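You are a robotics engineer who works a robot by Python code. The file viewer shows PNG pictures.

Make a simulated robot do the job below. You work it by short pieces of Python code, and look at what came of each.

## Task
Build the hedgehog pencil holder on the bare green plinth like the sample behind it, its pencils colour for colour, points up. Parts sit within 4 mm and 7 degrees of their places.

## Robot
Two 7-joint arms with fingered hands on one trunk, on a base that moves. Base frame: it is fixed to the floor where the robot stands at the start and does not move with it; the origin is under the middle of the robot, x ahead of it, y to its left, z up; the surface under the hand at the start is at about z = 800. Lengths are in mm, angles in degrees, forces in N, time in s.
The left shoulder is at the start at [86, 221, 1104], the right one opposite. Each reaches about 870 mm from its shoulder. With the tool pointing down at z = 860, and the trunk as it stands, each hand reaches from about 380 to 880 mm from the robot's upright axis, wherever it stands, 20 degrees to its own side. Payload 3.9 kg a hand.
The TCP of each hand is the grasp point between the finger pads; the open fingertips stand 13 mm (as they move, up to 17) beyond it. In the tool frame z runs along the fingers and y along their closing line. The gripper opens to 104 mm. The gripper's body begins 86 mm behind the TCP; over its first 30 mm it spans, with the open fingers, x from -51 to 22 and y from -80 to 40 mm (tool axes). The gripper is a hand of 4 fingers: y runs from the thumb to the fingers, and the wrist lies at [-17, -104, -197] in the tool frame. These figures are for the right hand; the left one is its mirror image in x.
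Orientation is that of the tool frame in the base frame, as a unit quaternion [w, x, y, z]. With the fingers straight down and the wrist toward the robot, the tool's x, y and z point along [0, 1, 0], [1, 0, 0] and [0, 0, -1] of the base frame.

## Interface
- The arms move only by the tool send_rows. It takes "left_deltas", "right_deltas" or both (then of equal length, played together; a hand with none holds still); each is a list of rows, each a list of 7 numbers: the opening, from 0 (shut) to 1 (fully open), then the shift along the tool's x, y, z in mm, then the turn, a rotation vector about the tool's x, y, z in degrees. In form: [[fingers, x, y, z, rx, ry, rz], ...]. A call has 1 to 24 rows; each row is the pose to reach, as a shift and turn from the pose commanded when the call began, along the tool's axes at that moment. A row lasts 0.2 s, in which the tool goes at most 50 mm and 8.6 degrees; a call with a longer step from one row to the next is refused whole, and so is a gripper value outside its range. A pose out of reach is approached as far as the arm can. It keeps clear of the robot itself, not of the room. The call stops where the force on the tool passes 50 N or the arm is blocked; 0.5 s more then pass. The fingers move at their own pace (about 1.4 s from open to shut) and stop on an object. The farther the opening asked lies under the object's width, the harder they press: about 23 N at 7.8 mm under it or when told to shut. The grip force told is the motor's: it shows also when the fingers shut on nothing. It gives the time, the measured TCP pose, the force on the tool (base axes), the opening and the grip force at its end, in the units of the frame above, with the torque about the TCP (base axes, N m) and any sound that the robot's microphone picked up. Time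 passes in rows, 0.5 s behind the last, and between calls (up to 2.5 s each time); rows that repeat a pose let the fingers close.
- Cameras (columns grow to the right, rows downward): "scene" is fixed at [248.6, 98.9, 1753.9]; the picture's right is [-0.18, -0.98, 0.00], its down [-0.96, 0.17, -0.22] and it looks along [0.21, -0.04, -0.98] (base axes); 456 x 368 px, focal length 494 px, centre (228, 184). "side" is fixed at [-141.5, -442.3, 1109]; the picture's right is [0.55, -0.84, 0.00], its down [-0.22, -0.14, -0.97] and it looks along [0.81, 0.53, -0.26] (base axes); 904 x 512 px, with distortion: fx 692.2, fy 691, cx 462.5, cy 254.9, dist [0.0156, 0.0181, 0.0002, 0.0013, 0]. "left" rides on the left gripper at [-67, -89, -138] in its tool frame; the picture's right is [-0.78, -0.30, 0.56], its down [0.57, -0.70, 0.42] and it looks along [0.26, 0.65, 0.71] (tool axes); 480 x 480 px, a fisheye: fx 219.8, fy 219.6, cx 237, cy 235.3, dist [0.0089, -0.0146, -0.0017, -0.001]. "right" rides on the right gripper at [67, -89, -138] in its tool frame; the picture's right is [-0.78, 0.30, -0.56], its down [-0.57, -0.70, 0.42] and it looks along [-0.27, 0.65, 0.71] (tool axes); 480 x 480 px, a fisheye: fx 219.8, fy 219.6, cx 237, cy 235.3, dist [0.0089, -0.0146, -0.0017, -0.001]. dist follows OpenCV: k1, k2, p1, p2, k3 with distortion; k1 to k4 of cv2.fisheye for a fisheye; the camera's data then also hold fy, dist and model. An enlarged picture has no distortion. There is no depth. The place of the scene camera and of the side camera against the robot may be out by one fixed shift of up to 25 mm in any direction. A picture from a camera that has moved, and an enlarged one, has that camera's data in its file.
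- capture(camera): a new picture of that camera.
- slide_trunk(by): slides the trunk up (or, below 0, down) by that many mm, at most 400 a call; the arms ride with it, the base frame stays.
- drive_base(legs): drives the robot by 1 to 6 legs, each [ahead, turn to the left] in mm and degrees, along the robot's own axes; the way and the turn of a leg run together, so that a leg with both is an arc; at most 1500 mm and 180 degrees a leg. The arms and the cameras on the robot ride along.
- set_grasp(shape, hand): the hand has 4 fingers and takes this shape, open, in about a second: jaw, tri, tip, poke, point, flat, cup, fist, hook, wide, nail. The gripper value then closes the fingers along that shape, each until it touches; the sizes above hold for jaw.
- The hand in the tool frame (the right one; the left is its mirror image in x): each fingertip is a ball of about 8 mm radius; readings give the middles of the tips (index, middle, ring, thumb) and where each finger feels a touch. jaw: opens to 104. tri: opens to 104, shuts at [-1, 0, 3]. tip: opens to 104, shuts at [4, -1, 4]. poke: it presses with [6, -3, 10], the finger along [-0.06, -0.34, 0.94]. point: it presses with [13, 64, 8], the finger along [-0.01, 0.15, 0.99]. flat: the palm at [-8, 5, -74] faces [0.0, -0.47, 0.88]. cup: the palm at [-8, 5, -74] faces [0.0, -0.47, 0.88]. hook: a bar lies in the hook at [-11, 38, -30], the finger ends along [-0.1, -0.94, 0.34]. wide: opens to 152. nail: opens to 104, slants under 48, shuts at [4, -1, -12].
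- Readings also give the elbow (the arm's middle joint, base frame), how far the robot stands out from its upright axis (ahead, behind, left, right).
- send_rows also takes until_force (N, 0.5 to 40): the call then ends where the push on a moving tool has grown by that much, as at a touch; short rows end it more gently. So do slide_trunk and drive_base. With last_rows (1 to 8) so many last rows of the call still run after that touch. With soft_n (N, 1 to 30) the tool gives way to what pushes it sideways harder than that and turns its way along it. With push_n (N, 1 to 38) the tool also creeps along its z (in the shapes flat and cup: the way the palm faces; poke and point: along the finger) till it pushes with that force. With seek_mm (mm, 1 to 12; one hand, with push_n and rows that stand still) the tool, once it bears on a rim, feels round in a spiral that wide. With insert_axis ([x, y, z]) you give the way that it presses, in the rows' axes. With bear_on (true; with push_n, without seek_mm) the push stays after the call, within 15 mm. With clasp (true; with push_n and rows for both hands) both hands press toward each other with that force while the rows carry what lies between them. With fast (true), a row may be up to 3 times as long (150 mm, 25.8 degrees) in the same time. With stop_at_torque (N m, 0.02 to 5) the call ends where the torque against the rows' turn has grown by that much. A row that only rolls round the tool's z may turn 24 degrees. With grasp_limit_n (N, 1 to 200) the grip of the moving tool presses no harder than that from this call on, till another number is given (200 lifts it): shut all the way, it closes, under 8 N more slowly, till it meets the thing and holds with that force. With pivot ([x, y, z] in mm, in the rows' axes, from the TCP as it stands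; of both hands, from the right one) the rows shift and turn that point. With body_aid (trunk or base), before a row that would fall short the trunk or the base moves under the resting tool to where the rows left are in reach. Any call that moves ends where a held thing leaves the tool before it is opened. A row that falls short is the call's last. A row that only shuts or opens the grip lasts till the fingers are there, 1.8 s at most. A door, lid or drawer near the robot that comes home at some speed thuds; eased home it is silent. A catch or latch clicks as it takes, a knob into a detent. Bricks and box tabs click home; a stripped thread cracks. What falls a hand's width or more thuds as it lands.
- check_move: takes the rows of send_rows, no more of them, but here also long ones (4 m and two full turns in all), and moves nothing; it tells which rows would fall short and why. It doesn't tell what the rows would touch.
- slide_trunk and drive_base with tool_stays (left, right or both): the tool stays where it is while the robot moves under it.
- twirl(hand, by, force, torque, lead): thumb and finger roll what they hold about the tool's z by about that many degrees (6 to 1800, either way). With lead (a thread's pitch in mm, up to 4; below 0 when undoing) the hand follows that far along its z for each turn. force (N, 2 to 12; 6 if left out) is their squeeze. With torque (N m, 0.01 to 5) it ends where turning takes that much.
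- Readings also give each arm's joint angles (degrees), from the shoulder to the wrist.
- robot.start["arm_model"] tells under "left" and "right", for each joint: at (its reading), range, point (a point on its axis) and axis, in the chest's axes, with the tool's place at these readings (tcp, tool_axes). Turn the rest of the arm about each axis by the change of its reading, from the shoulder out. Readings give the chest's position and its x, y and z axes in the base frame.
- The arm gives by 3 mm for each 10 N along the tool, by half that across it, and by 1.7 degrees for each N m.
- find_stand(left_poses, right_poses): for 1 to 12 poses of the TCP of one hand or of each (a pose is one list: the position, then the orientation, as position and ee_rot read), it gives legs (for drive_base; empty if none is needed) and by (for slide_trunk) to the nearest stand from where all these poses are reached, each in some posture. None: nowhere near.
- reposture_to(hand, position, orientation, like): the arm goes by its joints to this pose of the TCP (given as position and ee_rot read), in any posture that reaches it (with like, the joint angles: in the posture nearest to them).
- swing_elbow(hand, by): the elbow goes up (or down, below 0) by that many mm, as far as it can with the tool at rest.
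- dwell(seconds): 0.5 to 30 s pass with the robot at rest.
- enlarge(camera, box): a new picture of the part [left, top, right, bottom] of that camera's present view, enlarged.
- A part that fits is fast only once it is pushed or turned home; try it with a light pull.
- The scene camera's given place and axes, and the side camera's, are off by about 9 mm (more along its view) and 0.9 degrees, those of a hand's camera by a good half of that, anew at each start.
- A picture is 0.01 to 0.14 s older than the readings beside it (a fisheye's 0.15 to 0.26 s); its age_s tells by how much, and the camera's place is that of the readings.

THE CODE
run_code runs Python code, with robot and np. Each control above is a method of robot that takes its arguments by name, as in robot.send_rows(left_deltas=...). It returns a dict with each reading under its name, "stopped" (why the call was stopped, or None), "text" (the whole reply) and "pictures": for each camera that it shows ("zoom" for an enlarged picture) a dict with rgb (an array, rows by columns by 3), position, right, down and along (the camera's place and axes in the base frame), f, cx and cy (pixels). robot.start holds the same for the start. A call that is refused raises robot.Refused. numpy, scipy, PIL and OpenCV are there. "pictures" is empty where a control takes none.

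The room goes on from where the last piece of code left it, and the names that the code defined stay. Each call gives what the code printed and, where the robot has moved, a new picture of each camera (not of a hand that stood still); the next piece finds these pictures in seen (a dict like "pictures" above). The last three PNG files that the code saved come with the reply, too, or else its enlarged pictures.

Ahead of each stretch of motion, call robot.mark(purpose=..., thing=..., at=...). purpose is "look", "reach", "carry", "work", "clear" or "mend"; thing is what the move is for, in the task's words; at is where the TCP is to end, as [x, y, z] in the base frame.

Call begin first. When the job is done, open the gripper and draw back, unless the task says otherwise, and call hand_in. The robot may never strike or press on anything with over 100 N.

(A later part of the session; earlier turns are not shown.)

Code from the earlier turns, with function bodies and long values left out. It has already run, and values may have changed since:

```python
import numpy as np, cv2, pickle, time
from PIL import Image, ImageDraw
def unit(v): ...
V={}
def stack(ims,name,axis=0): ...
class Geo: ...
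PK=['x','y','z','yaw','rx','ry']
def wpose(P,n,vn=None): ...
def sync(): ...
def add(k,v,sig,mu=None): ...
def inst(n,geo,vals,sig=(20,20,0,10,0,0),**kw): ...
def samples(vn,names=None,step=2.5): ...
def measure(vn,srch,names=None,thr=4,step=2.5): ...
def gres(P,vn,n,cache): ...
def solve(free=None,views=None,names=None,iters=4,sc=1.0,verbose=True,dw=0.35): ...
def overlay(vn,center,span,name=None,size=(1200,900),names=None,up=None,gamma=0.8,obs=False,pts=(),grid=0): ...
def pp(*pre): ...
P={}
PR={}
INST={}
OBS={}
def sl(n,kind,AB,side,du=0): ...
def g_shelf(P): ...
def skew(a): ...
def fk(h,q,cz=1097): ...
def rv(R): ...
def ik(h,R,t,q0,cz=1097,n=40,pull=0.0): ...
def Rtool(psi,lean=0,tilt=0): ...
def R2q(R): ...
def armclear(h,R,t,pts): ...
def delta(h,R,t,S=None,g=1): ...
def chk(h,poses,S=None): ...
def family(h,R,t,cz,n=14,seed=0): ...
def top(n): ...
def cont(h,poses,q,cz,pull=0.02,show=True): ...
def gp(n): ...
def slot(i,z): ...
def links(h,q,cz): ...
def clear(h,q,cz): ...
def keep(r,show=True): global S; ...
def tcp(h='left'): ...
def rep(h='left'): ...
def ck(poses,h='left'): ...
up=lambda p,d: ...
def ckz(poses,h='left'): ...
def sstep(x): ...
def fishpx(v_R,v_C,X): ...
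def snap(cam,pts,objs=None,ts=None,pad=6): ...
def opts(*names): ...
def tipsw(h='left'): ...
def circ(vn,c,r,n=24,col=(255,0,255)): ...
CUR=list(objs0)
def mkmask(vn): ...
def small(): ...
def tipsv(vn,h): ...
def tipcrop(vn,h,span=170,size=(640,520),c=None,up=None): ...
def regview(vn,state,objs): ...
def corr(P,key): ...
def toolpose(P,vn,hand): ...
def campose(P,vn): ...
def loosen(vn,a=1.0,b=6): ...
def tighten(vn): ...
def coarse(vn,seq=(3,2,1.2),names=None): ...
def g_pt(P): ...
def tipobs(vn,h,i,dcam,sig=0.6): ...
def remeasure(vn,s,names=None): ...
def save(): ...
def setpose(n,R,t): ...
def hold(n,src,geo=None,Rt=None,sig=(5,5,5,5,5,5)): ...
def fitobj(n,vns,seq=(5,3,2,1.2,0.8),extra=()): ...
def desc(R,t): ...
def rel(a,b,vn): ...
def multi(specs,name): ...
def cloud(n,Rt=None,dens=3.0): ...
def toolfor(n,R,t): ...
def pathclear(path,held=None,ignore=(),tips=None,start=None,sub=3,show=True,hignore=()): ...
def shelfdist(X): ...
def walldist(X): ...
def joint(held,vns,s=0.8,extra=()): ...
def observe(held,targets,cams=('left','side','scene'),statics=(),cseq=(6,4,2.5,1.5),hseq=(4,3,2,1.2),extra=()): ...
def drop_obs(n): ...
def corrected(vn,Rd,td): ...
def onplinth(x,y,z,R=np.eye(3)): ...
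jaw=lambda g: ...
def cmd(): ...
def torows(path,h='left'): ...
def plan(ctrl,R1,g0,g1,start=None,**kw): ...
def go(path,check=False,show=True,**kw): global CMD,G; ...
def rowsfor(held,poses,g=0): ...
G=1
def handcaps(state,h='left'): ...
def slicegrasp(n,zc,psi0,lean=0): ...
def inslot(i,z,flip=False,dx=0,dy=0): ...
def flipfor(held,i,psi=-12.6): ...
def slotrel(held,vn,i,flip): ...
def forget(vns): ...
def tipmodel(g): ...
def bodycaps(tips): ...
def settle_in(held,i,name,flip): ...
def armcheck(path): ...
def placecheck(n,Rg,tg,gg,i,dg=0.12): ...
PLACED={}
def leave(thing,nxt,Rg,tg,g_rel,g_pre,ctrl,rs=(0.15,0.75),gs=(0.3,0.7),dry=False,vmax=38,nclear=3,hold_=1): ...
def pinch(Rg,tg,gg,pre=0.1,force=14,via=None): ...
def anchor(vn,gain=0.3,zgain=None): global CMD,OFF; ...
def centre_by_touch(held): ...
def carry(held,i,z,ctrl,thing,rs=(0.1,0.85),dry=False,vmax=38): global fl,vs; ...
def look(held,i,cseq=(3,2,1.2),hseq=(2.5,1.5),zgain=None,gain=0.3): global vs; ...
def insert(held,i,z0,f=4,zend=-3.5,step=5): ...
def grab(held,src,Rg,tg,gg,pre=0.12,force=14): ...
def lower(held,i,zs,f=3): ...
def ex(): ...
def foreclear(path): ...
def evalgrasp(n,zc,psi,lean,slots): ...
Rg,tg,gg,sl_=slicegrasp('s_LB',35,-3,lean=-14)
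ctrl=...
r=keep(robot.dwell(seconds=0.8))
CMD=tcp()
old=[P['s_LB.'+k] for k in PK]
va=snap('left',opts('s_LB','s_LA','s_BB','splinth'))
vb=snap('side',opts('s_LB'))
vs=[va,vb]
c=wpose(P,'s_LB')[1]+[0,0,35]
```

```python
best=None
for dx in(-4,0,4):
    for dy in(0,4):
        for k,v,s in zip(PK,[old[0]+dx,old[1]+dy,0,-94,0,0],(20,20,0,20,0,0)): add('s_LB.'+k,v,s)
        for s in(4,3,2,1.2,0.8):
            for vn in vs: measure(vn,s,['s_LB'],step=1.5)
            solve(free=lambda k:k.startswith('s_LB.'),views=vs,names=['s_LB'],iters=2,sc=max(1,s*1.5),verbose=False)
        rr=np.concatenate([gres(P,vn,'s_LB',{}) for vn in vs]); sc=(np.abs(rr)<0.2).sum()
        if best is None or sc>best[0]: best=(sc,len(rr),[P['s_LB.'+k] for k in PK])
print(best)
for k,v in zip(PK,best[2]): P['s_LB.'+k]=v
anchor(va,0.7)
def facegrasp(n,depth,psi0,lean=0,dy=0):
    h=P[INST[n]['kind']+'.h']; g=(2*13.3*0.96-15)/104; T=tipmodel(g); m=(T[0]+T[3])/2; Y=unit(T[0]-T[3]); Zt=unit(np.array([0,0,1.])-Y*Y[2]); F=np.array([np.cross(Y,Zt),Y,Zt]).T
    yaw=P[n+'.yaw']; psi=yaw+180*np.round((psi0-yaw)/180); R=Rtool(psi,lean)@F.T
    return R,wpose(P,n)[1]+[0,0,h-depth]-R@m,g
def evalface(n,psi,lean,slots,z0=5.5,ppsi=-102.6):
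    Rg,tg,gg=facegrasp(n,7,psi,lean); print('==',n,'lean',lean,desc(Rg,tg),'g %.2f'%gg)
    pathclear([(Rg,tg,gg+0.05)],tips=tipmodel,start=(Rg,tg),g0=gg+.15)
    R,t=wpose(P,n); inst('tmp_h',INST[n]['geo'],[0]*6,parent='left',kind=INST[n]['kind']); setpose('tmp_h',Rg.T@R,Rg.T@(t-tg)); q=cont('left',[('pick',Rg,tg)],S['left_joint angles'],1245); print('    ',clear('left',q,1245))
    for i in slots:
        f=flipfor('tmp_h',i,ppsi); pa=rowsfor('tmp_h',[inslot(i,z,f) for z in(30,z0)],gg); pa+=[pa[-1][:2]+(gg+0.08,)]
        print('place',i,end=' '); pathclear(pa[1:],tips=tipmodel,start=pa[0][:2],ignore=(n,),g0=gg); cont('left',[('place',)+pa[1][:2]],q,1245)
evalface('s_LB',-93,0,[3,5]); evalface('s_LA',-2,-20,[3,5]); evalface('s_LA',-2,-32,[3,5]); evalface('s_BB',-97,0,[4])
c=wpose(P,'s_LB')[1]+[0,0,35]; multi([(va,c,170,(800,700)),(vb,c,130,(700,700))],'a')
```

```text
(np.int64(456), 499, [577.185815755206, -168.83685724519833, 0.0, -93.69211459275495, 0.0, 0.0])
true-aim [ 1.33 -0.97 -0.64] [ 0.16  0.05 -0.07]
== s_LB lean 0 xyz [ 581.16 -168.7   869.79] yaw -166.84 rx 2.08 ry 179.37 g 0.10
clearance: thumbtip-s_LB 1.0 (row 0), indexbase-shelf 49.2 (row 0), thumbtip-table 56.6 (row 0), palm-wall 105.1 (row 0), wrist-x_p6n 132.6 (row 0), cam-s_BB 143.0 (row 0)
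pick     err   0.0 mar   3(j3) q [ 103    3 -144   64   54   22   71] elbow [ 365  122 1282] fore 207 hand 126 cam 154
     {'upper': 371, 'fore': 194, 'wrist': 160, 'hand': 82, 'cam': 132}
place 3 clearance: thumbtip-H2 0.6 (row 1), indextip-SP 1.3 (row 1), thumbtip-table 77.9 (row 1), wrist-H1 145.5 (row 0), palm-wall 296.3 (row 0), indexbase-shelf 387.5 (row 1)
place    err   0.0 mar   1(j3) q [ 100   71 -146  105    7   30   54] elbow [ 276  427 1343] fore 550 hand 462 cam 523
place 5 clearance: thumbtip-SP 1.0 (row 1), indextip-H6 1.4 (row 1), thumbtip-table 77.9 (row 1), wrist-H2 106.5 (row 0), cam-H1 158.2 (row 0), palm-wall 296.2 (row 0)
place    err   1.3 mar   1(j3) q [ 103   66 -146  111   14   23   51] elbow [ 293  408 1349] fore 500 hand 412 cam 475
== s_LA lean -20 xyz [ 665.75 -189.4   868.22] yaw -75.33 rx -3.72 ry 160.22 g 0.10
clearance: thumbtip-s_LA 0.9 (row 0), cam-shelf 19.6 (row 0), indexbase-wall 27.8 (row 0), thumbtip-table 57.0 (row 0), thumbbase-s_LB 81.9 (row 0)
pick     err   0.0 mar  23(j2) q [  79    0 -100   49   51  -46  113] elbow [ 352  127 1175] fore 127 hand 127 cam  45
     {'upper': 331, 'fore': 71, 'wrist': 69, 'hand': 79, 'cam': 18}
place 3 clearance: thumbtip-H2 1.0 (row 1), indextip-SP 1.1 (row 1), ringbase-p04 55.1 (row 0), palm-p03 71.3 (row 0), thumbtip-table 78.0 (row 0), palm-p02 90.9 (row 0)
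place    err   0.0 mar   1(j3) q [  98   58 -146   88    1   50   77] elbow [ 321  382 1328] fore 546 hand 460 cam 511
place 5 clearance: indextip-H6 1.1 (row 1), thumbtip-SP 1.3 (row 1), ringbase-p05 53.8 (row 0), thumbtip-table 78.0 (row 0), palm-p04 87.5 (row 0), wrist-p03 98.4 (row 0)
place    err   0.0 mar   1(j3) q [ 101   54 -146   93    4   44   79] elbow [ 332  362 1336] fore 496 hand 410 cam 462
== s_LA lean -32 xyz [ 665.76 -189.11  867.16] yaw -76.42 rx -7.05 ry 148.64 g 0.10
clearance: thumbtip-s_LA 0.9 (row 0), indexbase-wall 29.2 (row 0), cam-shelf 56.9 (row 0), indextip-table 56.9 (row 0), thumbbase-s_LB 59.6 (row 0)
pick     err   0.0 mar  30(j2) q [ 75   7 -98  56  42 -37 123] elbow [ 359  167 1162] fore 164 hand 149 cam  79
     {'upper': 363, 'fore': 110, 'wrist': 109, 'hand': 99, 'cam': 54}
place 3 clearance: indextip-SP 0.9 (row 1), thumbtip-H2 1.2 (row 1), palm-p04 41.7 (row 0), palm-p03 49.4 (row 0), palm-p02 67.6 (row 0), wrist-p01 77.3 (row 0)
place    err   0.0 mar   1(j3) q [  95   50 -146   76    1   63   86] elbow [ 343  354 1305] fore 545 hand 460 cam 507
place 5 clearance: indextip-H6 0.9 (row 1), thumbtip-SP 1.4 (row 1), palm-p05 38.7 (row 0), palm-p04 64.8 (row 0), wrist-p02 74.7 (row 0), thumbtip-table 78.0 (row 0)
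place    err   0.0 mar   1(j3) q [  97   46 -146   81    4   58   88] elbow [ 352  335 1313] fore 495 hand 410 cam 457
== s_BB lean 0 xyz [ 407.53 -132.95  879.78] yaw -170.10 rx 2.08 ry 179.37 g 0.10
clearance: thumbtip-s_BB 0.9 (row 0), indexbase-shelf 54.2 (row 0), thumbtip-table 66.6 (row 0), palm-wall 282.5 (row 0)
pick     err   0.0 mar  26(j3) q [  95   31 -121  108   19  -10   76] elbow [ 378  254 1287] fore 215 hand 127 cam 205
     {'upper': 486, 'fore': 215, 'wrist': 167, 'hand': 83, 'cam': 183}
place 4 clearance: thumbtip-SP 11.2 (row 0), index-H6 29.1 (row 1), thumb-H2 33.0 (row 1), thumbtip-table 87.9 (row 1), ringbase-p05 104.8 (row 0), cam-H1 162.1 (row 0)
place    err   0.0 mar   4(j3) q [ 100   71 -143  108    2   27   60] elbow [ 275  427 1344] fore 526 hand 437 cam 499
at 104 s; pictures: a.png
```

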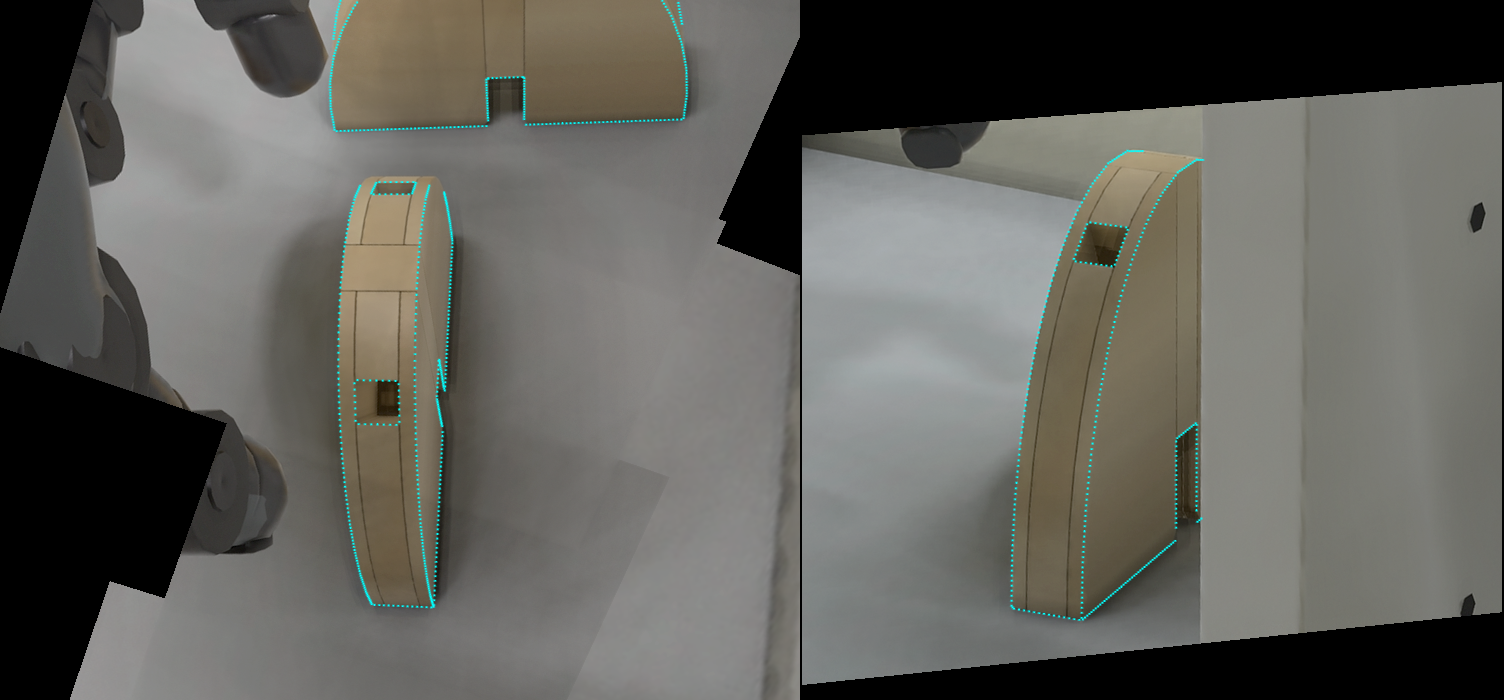

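```python
Rg,tg,gg=facegrasp('s_LB',7,-93,0); t0=CMD[1]
pa=plan([t0+[4,-8,10],tg+[0,0,32],tg+[0,0,12]],Rg,0.64,0.3,rs=(0,0.8),gs=(0,0.8))
pathclear(pa,tips=tipmodel); print(len(pa),armcheck(pa))
R,t=wpose(P,'s_LB'); setpose('tmp_h',Rg.T@R,Rg.T@(t-tg))
for i in(3,5):
    f=flipfor('tmp_h',i,-102.6); Rt,tt=toolfor('tmp_h',*inslot(i,65,f))
    full=pa[1::2]+[(Rg,tg,1),(Rg,tg+[0,0,60],1),(Rg,(tg+tt)/2+[0,0,50],1),(Rt,tt,1),(Rt,tt-[0,0,60],1)]
    print(robot.check_move(left_deltas=torows(full))['text'][:300])
cont('left',[('pick',Rg,tg),('place',Rt,tt)],S['left_joint angles'],1247,pull=0.0);
```

```text
clearance: thumbtip-s_LB 9.1 (row 11), cam-shelf 39.1 (row 0), thumbtip-table 68.5 (row 11), palm-wall 105.1 (row 11), wrist-s_BB 128.3 (row 0), wrist-x_p6n 137.3 (row 11)
12 39
every row is in reach
left fingertips at the last pose, as now bent (base frame): [[461.0, 161.0, 888.0], [479.0, 207.0, 936.0], [498.0, 213.0, 944.0], [465.0, 242.0, 886.0]]
every row is in reach
left fingertips at the last pose, as now bent (base frame): [[450.0, 112.0, 888.0], [468.0, 158.0, 936.0], [487.0, 164.0, 944.0], [454.0, 193.0, 886.0]]
pick     err   0.0 mar   5(j3) q [ 101    5 -142   63   48   22   74] elbow [ 368  130 1278] fore 207 hand 126 cam 154
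place    err   0.1 mar   1(j3) q [ 110   73 -146  113   -1   27   68] elbow [ 265  422 1377] fore 508 hand 412 cam 476
at 104 s; pictures: scene, side
```

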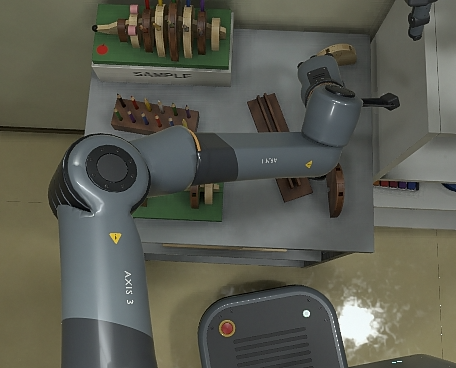

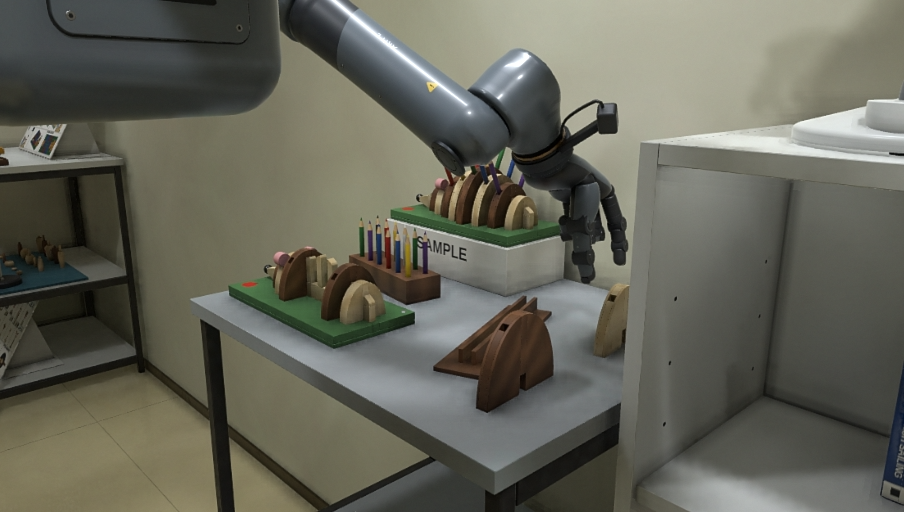

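```python
robot.mark(purpose='mend',thing='light slice',at=[float(x) for x in tg])
r=go(pa+[pa[-1]]*2)
forget(vs); vs=observe(None,['s_LB'],cams=('left','side'),statics=['s_BB','s_LA'],cseq=(5,3,2,1.2)); anchor(vs[0],0.5)
multi([(vs[0],tg,160,(800,600))],'a')
```

```text
t 107.0 rows 14  pos [ 580.1 -167.4  882.7] read-aim [-1.1  1.3  0.9] [-0.1  0.2  0.1] F [-0.03, -0.47, -0.07] open 29.7 grip 0.1
   tips [[-8.9, 22.7, 3.8], [11.4, -3.3, -45.3], [29.5, -7.1, -53.8], [0.2, -24.1, 3.0]] touch None q [ 102    7 -140   65   43   21   78] chest z 1249.8 []
given cam - expected [1.2  1.29 1.25]
n 664 par 6 median |r| {'left_93': 0.059, 'side_94': 0.061}
Tl62 e0=0.01(0.05) e1=-0.11(0.06) e2=-0.04(0.02) e3=0.79(0.09) e4=0.24(0.07) e5=0.19(0.10)
true-aim [-0.27  1.54  1.11] [-0.05  0.08  0.02]
at 107 s; pictures: scene, left, side, a.png
```

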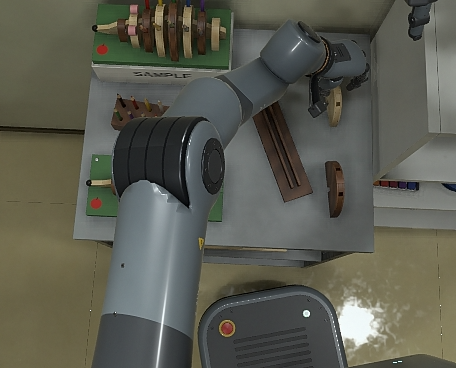

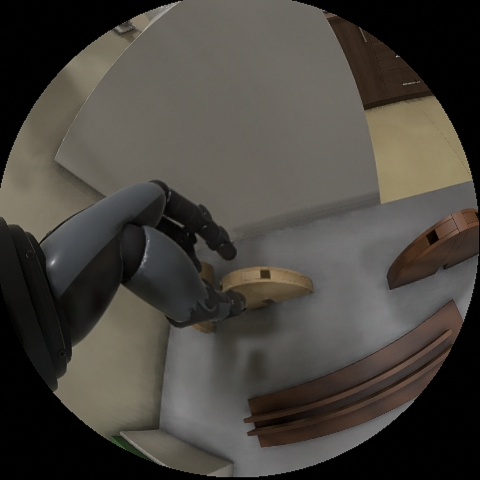

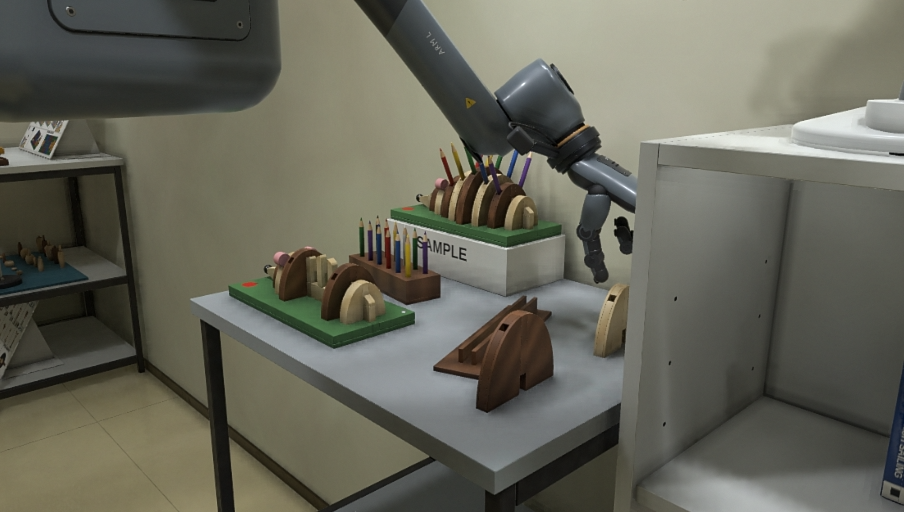

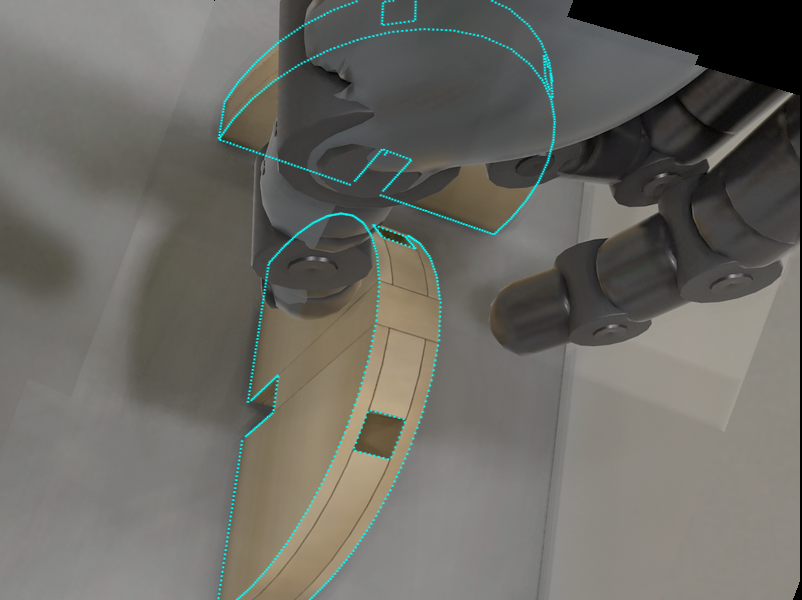

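```python
def facegrab(held,src,Rg,tg,force=16):
    path=plan([tg],Rg,G,0.22,vmax=10); path+=[(Rg,tg,0.19),(Rg,tg,0.0)]
    r=go(path,grasp_limit_n=force)
    R,t=wpose(P,src); hold(held,src); setpose(held,Rg.T@R,Rg.T@(t-tg))
    T=S.get('left_touch'); ok=bool(T and T[0] and T[3] and S['left_gripper_force']>force*0.7); print('grip ok',ok); return ok
Rg,tg,gg=facegrasp('s_LB',7.5,-93,0)
facegrab('hLB','s_LB',Rg,tg)
forget(vs); vs=observe('hLB',[],cams=('left','side'),statics=['s_BB','s_LA'],cseq=(3,2,1.2),hseq=(4,3,2,1.2))
pp('hLB'); print(desc(*wpose(P,'hLB',vs[0]))); anchor(vs[0],0.4); c=wpose(P,'hLB',vs[0])[1]+[0,0,50]
multi([(vs[0],c,130,(800,700)),(vs[1],c,110,(600,700))],'a')
```

```text
t 109.5 rows 5  pos [ 580.3 -167.6  869.7] read-aim [-0.9  1.1  0.4] [-0.1  0.2  0.1] F [0.01, 0.09, 0.07] open 15.0 grip 16.4
   tips [[-8.0, 11.5, 3.1], [11.1, -3.3, -53.5], [30.1, -6.9, -60.5], [1.6, -12.3, 1.6]] touch [[-6.1, 6.4, 2.4], None, None, [-0.7, -7.0, 1.8]] q [  99    7 -138   62   37   21   81] chest z 1249.1 []
grip ok True
given cam - expected [ 1.    0.69 -0.75]
n 400 par 6 median |r| {'left_95': 0.117, 'side_96': 0.229}
n 621 par 12 median |r| {'left_95': 0.041, 'side_96': 0.044}
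Tl64 e0=-0.00(0.07) e1=-0.08(0.11) e2=0.00(0.03) e3=1.28(0.17) e4=-0.26(0.10) e5=-0.60(0.13)
hLB x=-1.15(0.10) y=-2.88(0.08) z=66.66(0.15) yaw=-63.04(0.10) rx=-0.26(0.15) ry=-176.78(0.09)
xyz [ 579.53 -167.92  802.41] yaw -103.73 rx 0.56 ry 1.00
true-aim [ 0.42  0.84 -0.18] [-0.06  0.1   0.06]
at 109 s; pictures: scene, left, side, a.png
```

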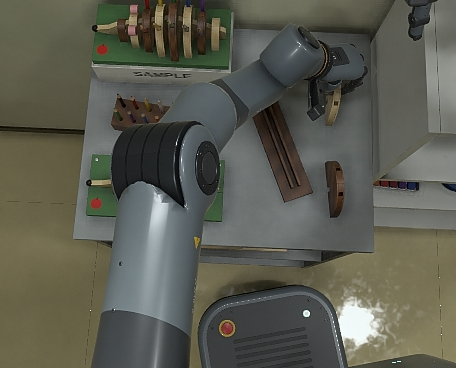

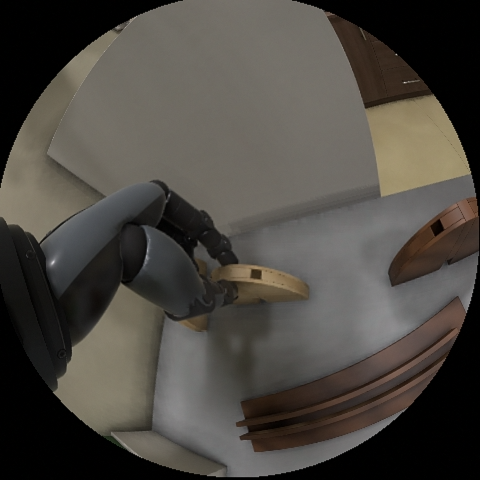

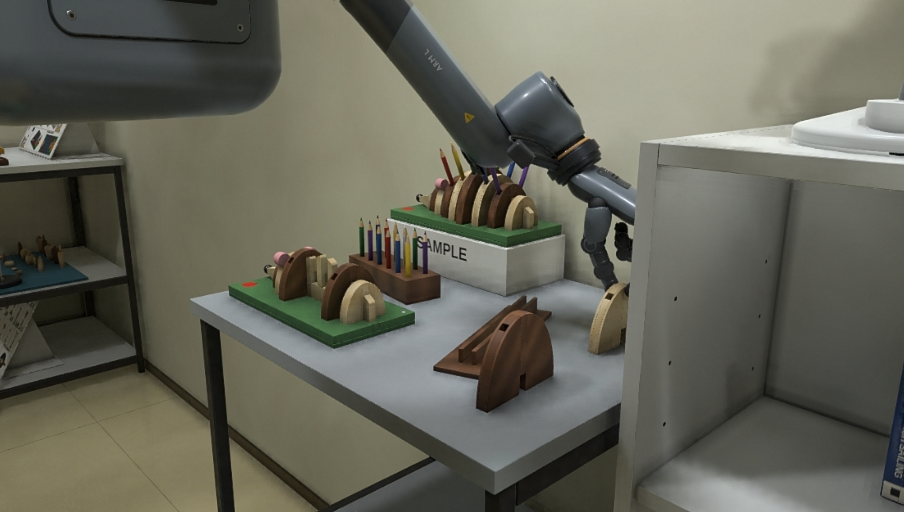

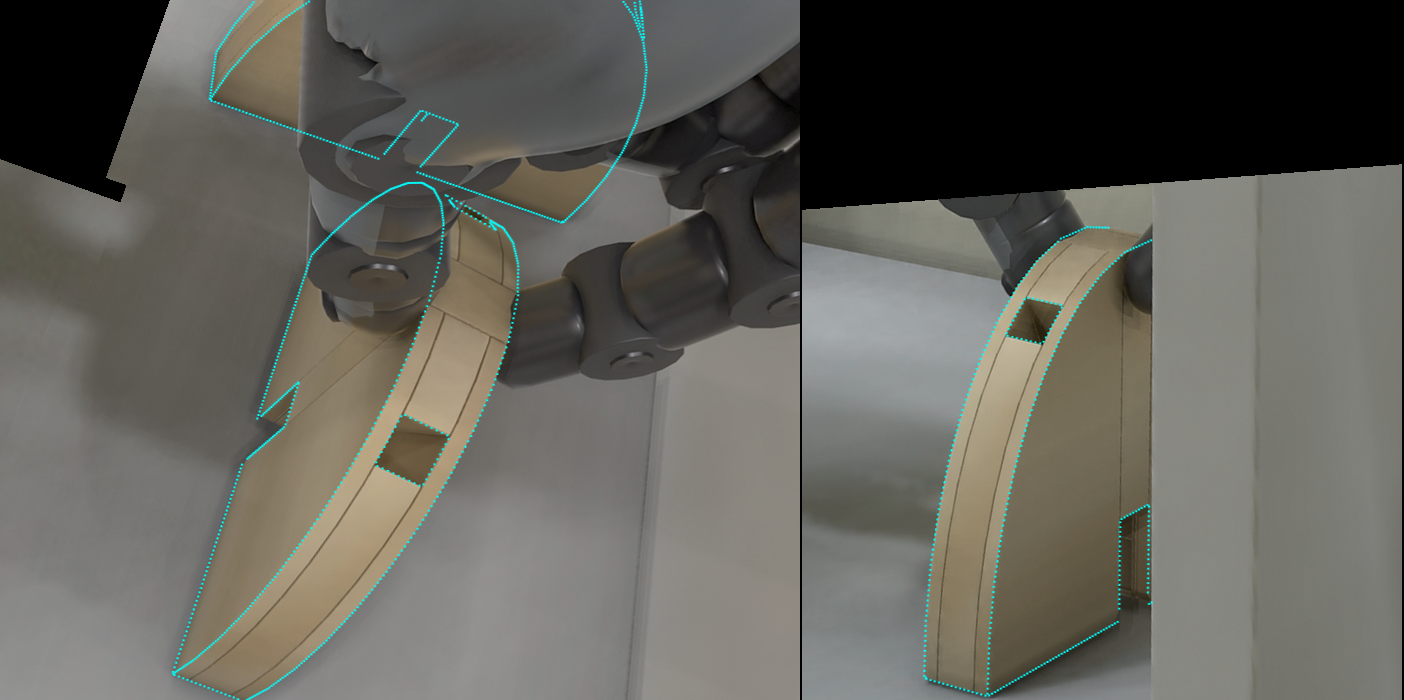

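```python
fl=flipfor('hLB',5,-90)
robot.mark(purpose='carry',thing='light slice',at=[float(x) for x in toolfor('hLB',*inslot(5,5,fl))[1]])
R0,t0=CMD; r=go([(R0,t0+[0,0,z],0) for z in(3,6,7,7)])
forget(vs); vs=observe('hLB',[],cams=('left','side'),statics=['s_BB','s_LA'],cseq=(3,2,1.2),hseq=(4,3,2,1.2))
pp('hLB'); print(desc(*wpose(P,'hLB',vs[0]))); anchor(vs[0],0.3); c=wpose(P,'hLB',vs[0])[1]+[0,0,50]
multi([(vs[0],c,130,(700,600)),(vs[1],c,110,(500,600))],'a')
```

```text
t 110.4 rows 4  pos [ 581.2 -166.7  876.4] read-aim [-0.1  1.7  0.2] [-0.  0.  0.] F [0.3, -0.8, 0.2] open 15.0 grip 16.0
   tips [[-8.0, 11.5, 3.1], [10.9, -1.9, -56.9], [29.9, -5.7, -64.0], [1.0, -12.2, 0.5]] touch [[-6.1, 5.4, 2.0], None, None, [-0.9, -6.3, 1.4]] q [  98    9 -136   62   30   21   86] chest z 1247.3 []
given cam - expected [ 1.07  0.53 -0.1 ]
n 457 par 6 median |r| {'left_97': 0.082, 'side_98': 0.072}
n 673 par 12 median |r| {'left_97': 0.071, 'side_98': 0.057}
Tl66 e0=-0.00(0.05) e1=0.04(0.06) e2=-0.11(0.02) e3=0.69(0.11) e4=-0.91(0.08) e5=-0.55(0.13)
hLB x=-2.33(0.11) y=-3.46(0.08) z=65.69(0.16) yaw=-65.66(0.10) rx=-0.18(0.15) ry=-176.93(0.09)
xyz [ 578.55 -167.32  810.11] yaw -101.22 rx 0.37 ry 0.84
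true-aim [ 0.56  0.75 -0.36] [-0.02  0.06 -0.07]
at 110 s; pictures: scene, left, side, a.png
```

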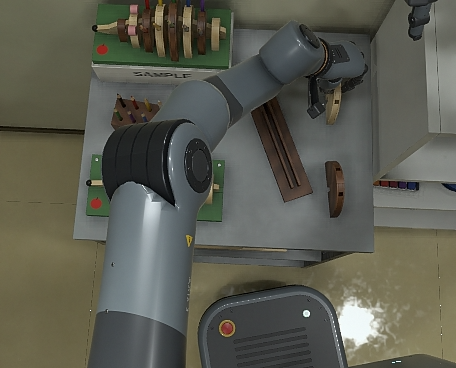

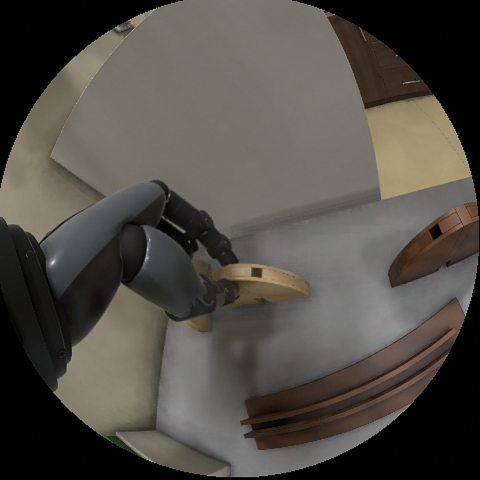

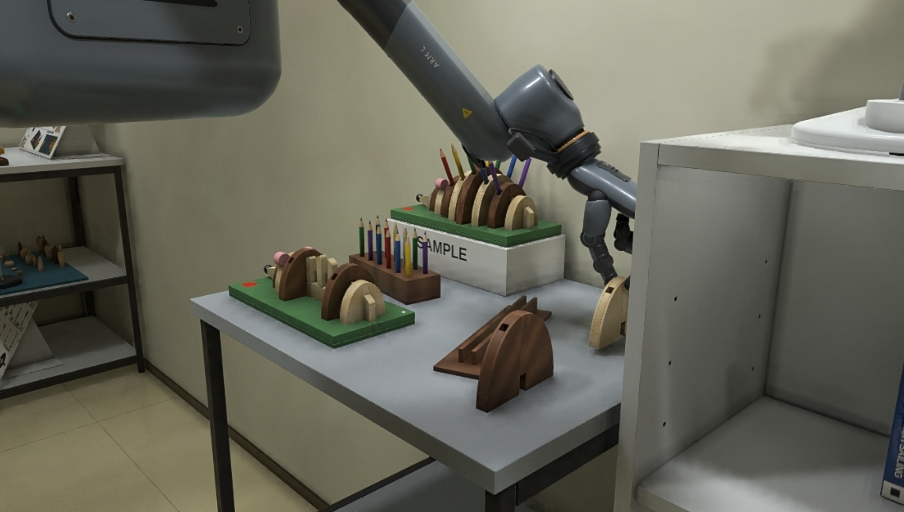

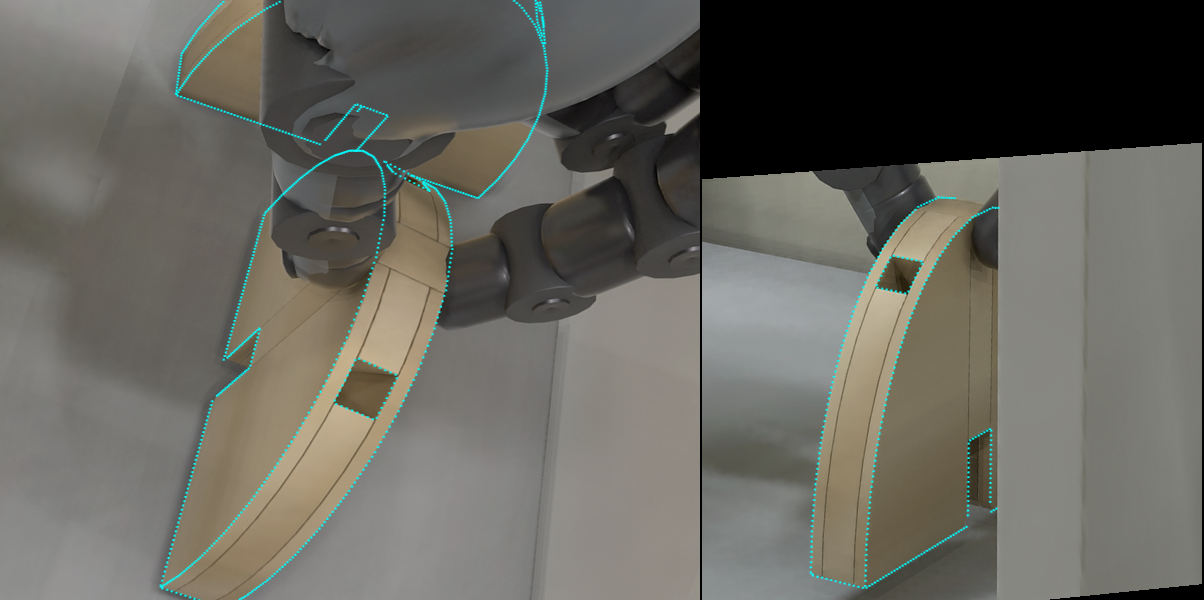

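```python
import glob, os
print(CUR, PLACED, G, fl); print(desc(*CMD)); print(tcp()[1]); print(ex())
src16='''
def carry(held,i,z,ctrl,thing,rs=(0.1,0.85),dry=False,vmax=38,psi=-90):
    global fl,vs
    fl=flipfor(held,i,psi); Rt,tt=toolfor(held,*inslot(i,z,fl))
    path=plan(ctrl(CMD[1],tt),Rt,G,G,rs=rs,vmax=vmax); pathclear(path[:2],held); pathclear(path[2:],held,start=path[1][:2]); print('rows',len(path),'arm-shelf',armcheck(path))
    if dry: return path
    path+=[path[-1]]*2
    robot.mark(purpose='carry',thing=thing,at=[float(x) for x in toolfor(held,*inslot(i,0,fl))[1]])
    r=go(path,check=True)
    if r is None: return
    look(held,i,(5,3,2,1.2),(4,3,2,1.2))
'''
exec(src16); open('lib17.py','w').write(src16)
for i in (3,5):
    f_=flipfor('hLB',i,-90); Rt,tt=toolfor('hLB',*inslot(i,5.5,f_))
    print(i,f_,np.round(tt,1),'psi',np.degrees(np.arctan2(Rt[1,1],Rt[0,1])),np.round(Rt[:,2],3))
    pa=rowsfor('hLB',[inslot(i,z,f_) for z in (65,40,20,5.5)],0); pa+=[pa[-1][:2]+(0.2,)]
    pathclear(pa[1:],tips=tipmodel,start=pa[0][:2],g0=0.1)
for n in ('s_LA','s_BB'): pp(n)
pp('hLB')
p=carry('hLB',5,65,lambda a,b:[a+[0,0,50],a+[-20,60,95],b+[30,-110,35],b],'light slice',dry=True)
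for R,t,g in p: print(np.round(t),round(np.degrees(np.arctan2(R[1,1],R[0,1]))))
print(robot.check_move(left_deltas=torows(p))['text'])
```

```text
['plinth', 'splinth', 'block', 's_LA', 's_BB', 'shelf', 'x_spine', 'x_s0', 'x_s1', 'x_s2', 'x_s3', 'x_s4', 'x_s5', 'x_s6', 'x_s7', 'p00', 'p01', 'p02', 'p03', 'p04', 'p05', 'p10', 'p11', 'p12', 'p13', 'p14', 'p15', 'x_p2n', 'x_p2f', 'x_p3n', 'x_p3f', 'x_p4n', 'x_p4f', 'x_p5n', 'x_p5f', 'x_p6n', 'x_p6f', 'SP', 'H2', 'H1', 'H0', 'H7', 'H6', 'hLB'] {2: 'H2', 1: 'H1', 0: 'H0', 7: 'H7', 6: 'H6'} 0.0 False
xyz [ 581.5  -168.14  876.1 ] yaw -166.84 rx 2.10 ry 179.30
[ 581.2 -166.7  876.4]
('SP.', 'H2.', 'H1.', 'H0.', 'H7.', 'H6.')
3 False [467.9 200.7 888.4] psi -78.07318019959416 [-0.01 -0.05 -1.  ]
clearance: thumbtip-H2 -2.1 (row 3), indextip-SP -1.1 (row 3), thumbtip-table 75.0 (row 3), ringbase-p04 111.2 (row 1), wrist-H1 125.5 (row 2), palm-p03 127.4 (row 0)
5 False [457.1 151.8 888.4] psi -78.07318019959416 [-0.01 -0.05 -1.  ]
clearance: thumbtip-SP -1.6 (row 3), indextip-H6 -0.9 (row 3), thumbtip-table 75.0 (row 3), palm-p05 96.4 (row 2), wrist-H2 102.9 (row 2), cam-H1 162.4 (row 2)
s_LA x=665.98(0.64) y=-194.32(0.47) yaw=-1.90(0.15)
s_BB x=403.55(0.55) y=-132.86(0.38) yaw=83.05(0.11)
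hLB x=-2.33(0.11) y=-3.46(0.08) z=65.69(0.16) yaw=-65.66(0.10) rx=-0.18(0.15) ry=-176.93(0.09)
clearance: HELD-s_LA 34.3 (row 0), indexbase-shelf 52.6 (row 0), indextip-table 70.2 (row 0), palm-wall 105.0 (row 0), wrist-x_p6n 136.3 (row 0), cam-s_BB 153.9 (row 0)
clearance: HELD-H6 6.8 (row 9), HELD-SP 7.8 (row 9), HELD-H7 41.6 (row 6), HELD-s_LA 46.6 (row 0), indexbase-shelf 73.1 (row 0), HELD-cradle 74.7 (row 1)
rows 12 arm-shelf 84
[ 581. -167.  893.] -77
[ 576. -154.  924.] -77
[ 565. -126.  947.] -77
[552. -94. 960.] -77
[536. -60. 969.] -77
[521. -26. 973.] -78
[506.   9. 974.] -78
[492.  44. 972.] -78
[479.  79. 966.] -78
[468. 114. 959.] -78
[461. 139. 952.] -78
[457. 152. 948.] -78
every row is in reach
left fingertips at the last pose, as now bent (base frame): [[451.0, 139.0, 946.0], [468.0, 159.0, 1004.0], [486.0, 166.0, 1011.0], [455.0, 164.0, 946.0]]
at 110 s; pictures: scene, side
```

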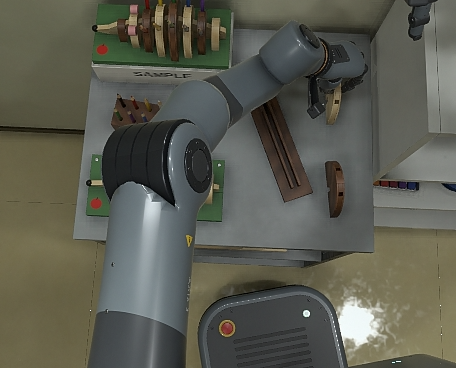

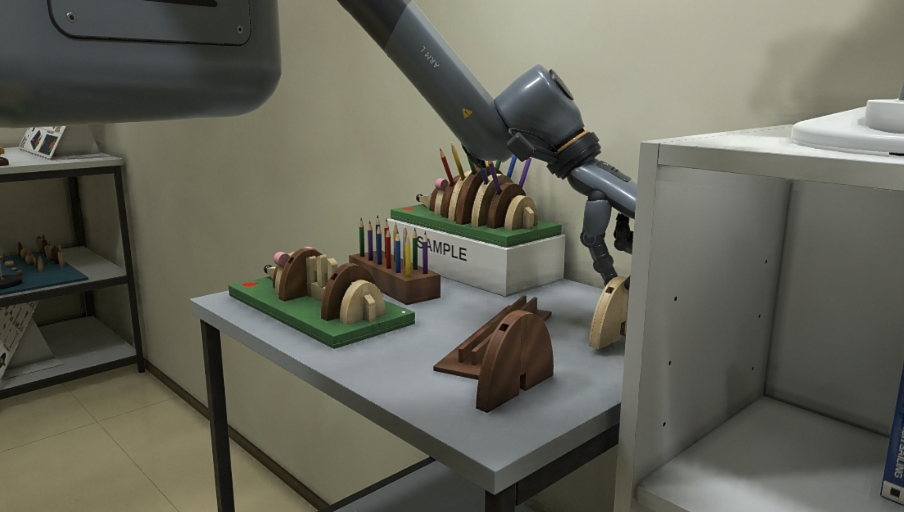

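```python
a=robot.capture(camera='side')['pictures']['side']['rgb']; b=robot.capture(camera='scene')['pictures']['scene']['rgb']; c=robot.capture(camera='left')['pictures']['left']['rgb']
Image.fromarray(a).resize((1808,1024),Image.LANCZOS).save('s1.png'); stack([np.array(Image.fromarray(b).resize((1140,920),Image.LANCZOS)),np.array(Image.fromarray(c).resize((840,840),Image.LANCZOS))],'s2',1)
```

```text
at 110 s; pictures: s1.png, s2.png
```

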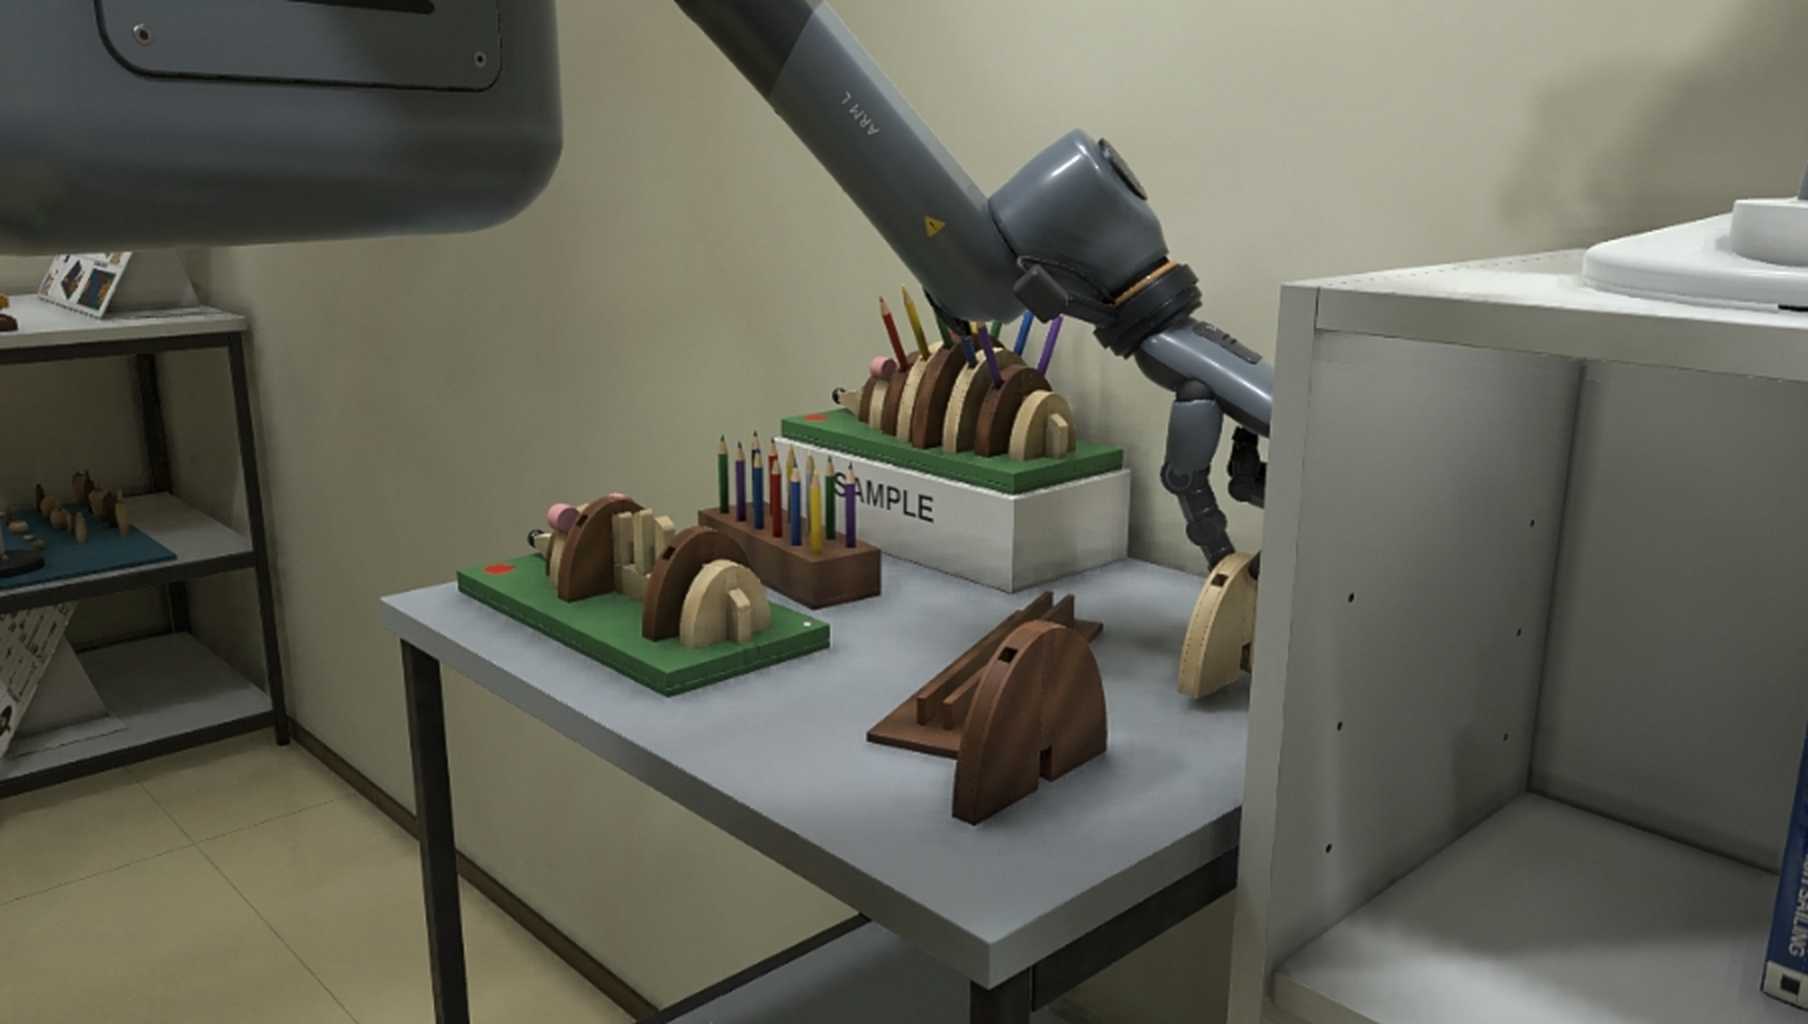

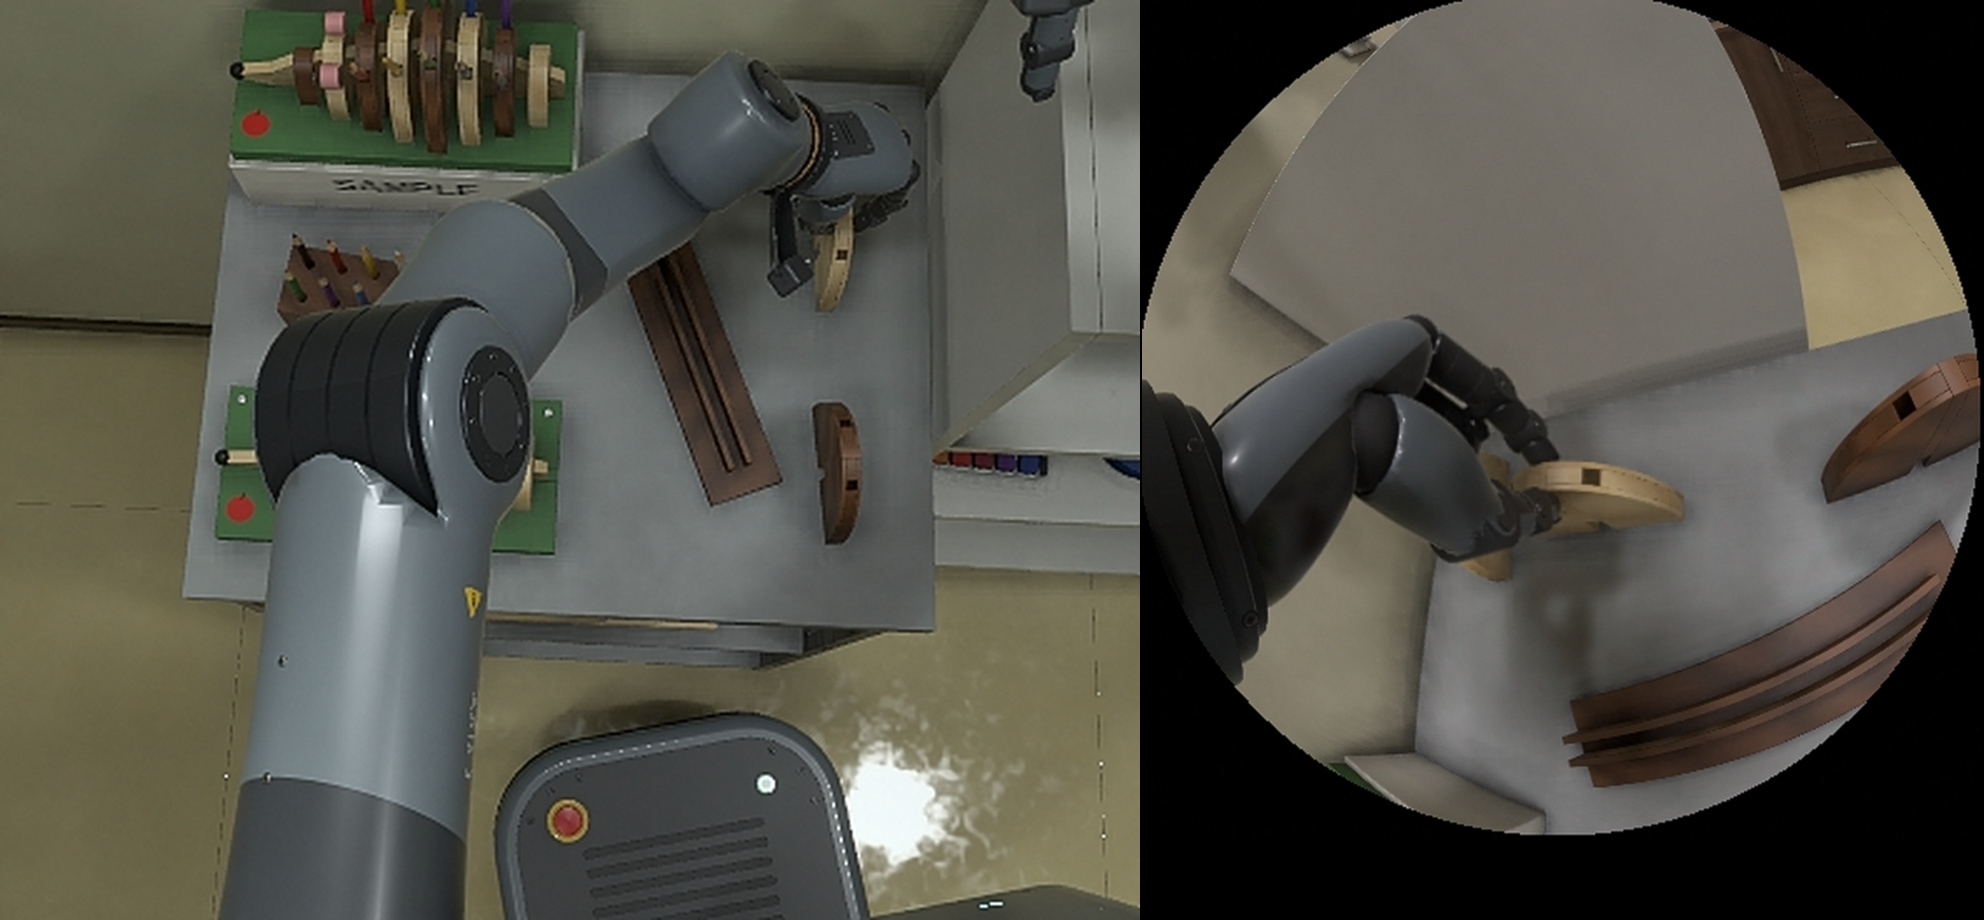

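```python
ctrl=lambda a,b:[a+[0,0,50],a+[-20,60,100],b+[22,-80,50],b+[0,0,22],b]
p=carry('hLB',5,62,ctrl,'light slice',dry=True)
carry('hLB',5,62,ctrl,'light slice')
```

```text
clearance: HELD-s_LA 34.3 (row 0), indexbase-shelf 52.6 (row 0), indextip-table 70.0 (row 0), palm-wall 105.0 (row 0), wrist-x_p6n 136.2 (row 0), cam-s_BB 153.7 (row 0)
clearance: HELD-SP 5.2 (row 10), HELD-H6 12.0 (row 10), HELD-s_LA 44.3 (row 0), HELD-H7 63.3 (row 6), indexbase-shelf 70.1 (row 0), HELD-s_BB 77.0 (row 1)
rows 13 arm-shelf 84
clearance: HELD-s_LA 34.3 (row 0), indexbase-shelf 52.6 (row 0), indextip-table 70.0 (row 0), palm-wall 105.0 (row 0), wrist-x_p6n 136.2 (row 0), cam-s_BB 153.7 (row 0)
clearance: HELD-SP 5.2 (row 10), HELD-H6 12.0 (row 10), HELD-s_LA 44.3 (row 0), HELD-H7 63.3 (row 6), indexbase-shelf 70.1 (row 0), HELD-s_BB 77.0 (row 1)
rows 13 arm-shelf 84
t 113.6 rows 15  pos [454.4 150.9 946. ] read-aim [-2.7 -0.9  1.1] [-0.1 -0.1 -0.1] F [0.04, -0.35, -0.58] open 14.9 grip 15.9
   tips [[-8.0, 11.5, 3.1], [10.9, -1.9, -56.9], [29.9, -3.9, -64.1], [-0.8, -12.2, 2.5]] touch [[-6.1, 5.8, 3.1], None, None, [-2.0, -6.7, 1.6]] q [ 100   79 -135  113  -15   24   84] chest z 1246.8 []
given cam - expected [3.13 0.55 0.01]
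n 660 par 6 median |r| {'left_99': 0.06, 'side_100': 0.076, 'scene_101': 0.082}
n 3287 par 48 median |r| {'left_99': 0.061, 'side_100': 0.067, 'scene_101': 0.059}
Tl68 e0=-0.08(0.04) e1=0.04(0.03) e2=-0.11(0.02) e3=1.73(0.08) e4=-0.03(0.10) e5=-0.79(0.10)
hLB x=-3.19(0.08) y=-3.17(0.07) z=66.33(0.12) yaw=-69.75(0.09) rx=0.11(0.10) ry=-177.11(0.08)
true-aim [-0.94 -0.92  0.36] [-0.19 -0.08 -0.17]
in slot 5: xyz [ 1.97 -1.19 61.65] yaw 3.88 rx -0.40 ry -0.33 | bridge x 1.85
at 114 s; pictures: scene, left, side, a.png
```

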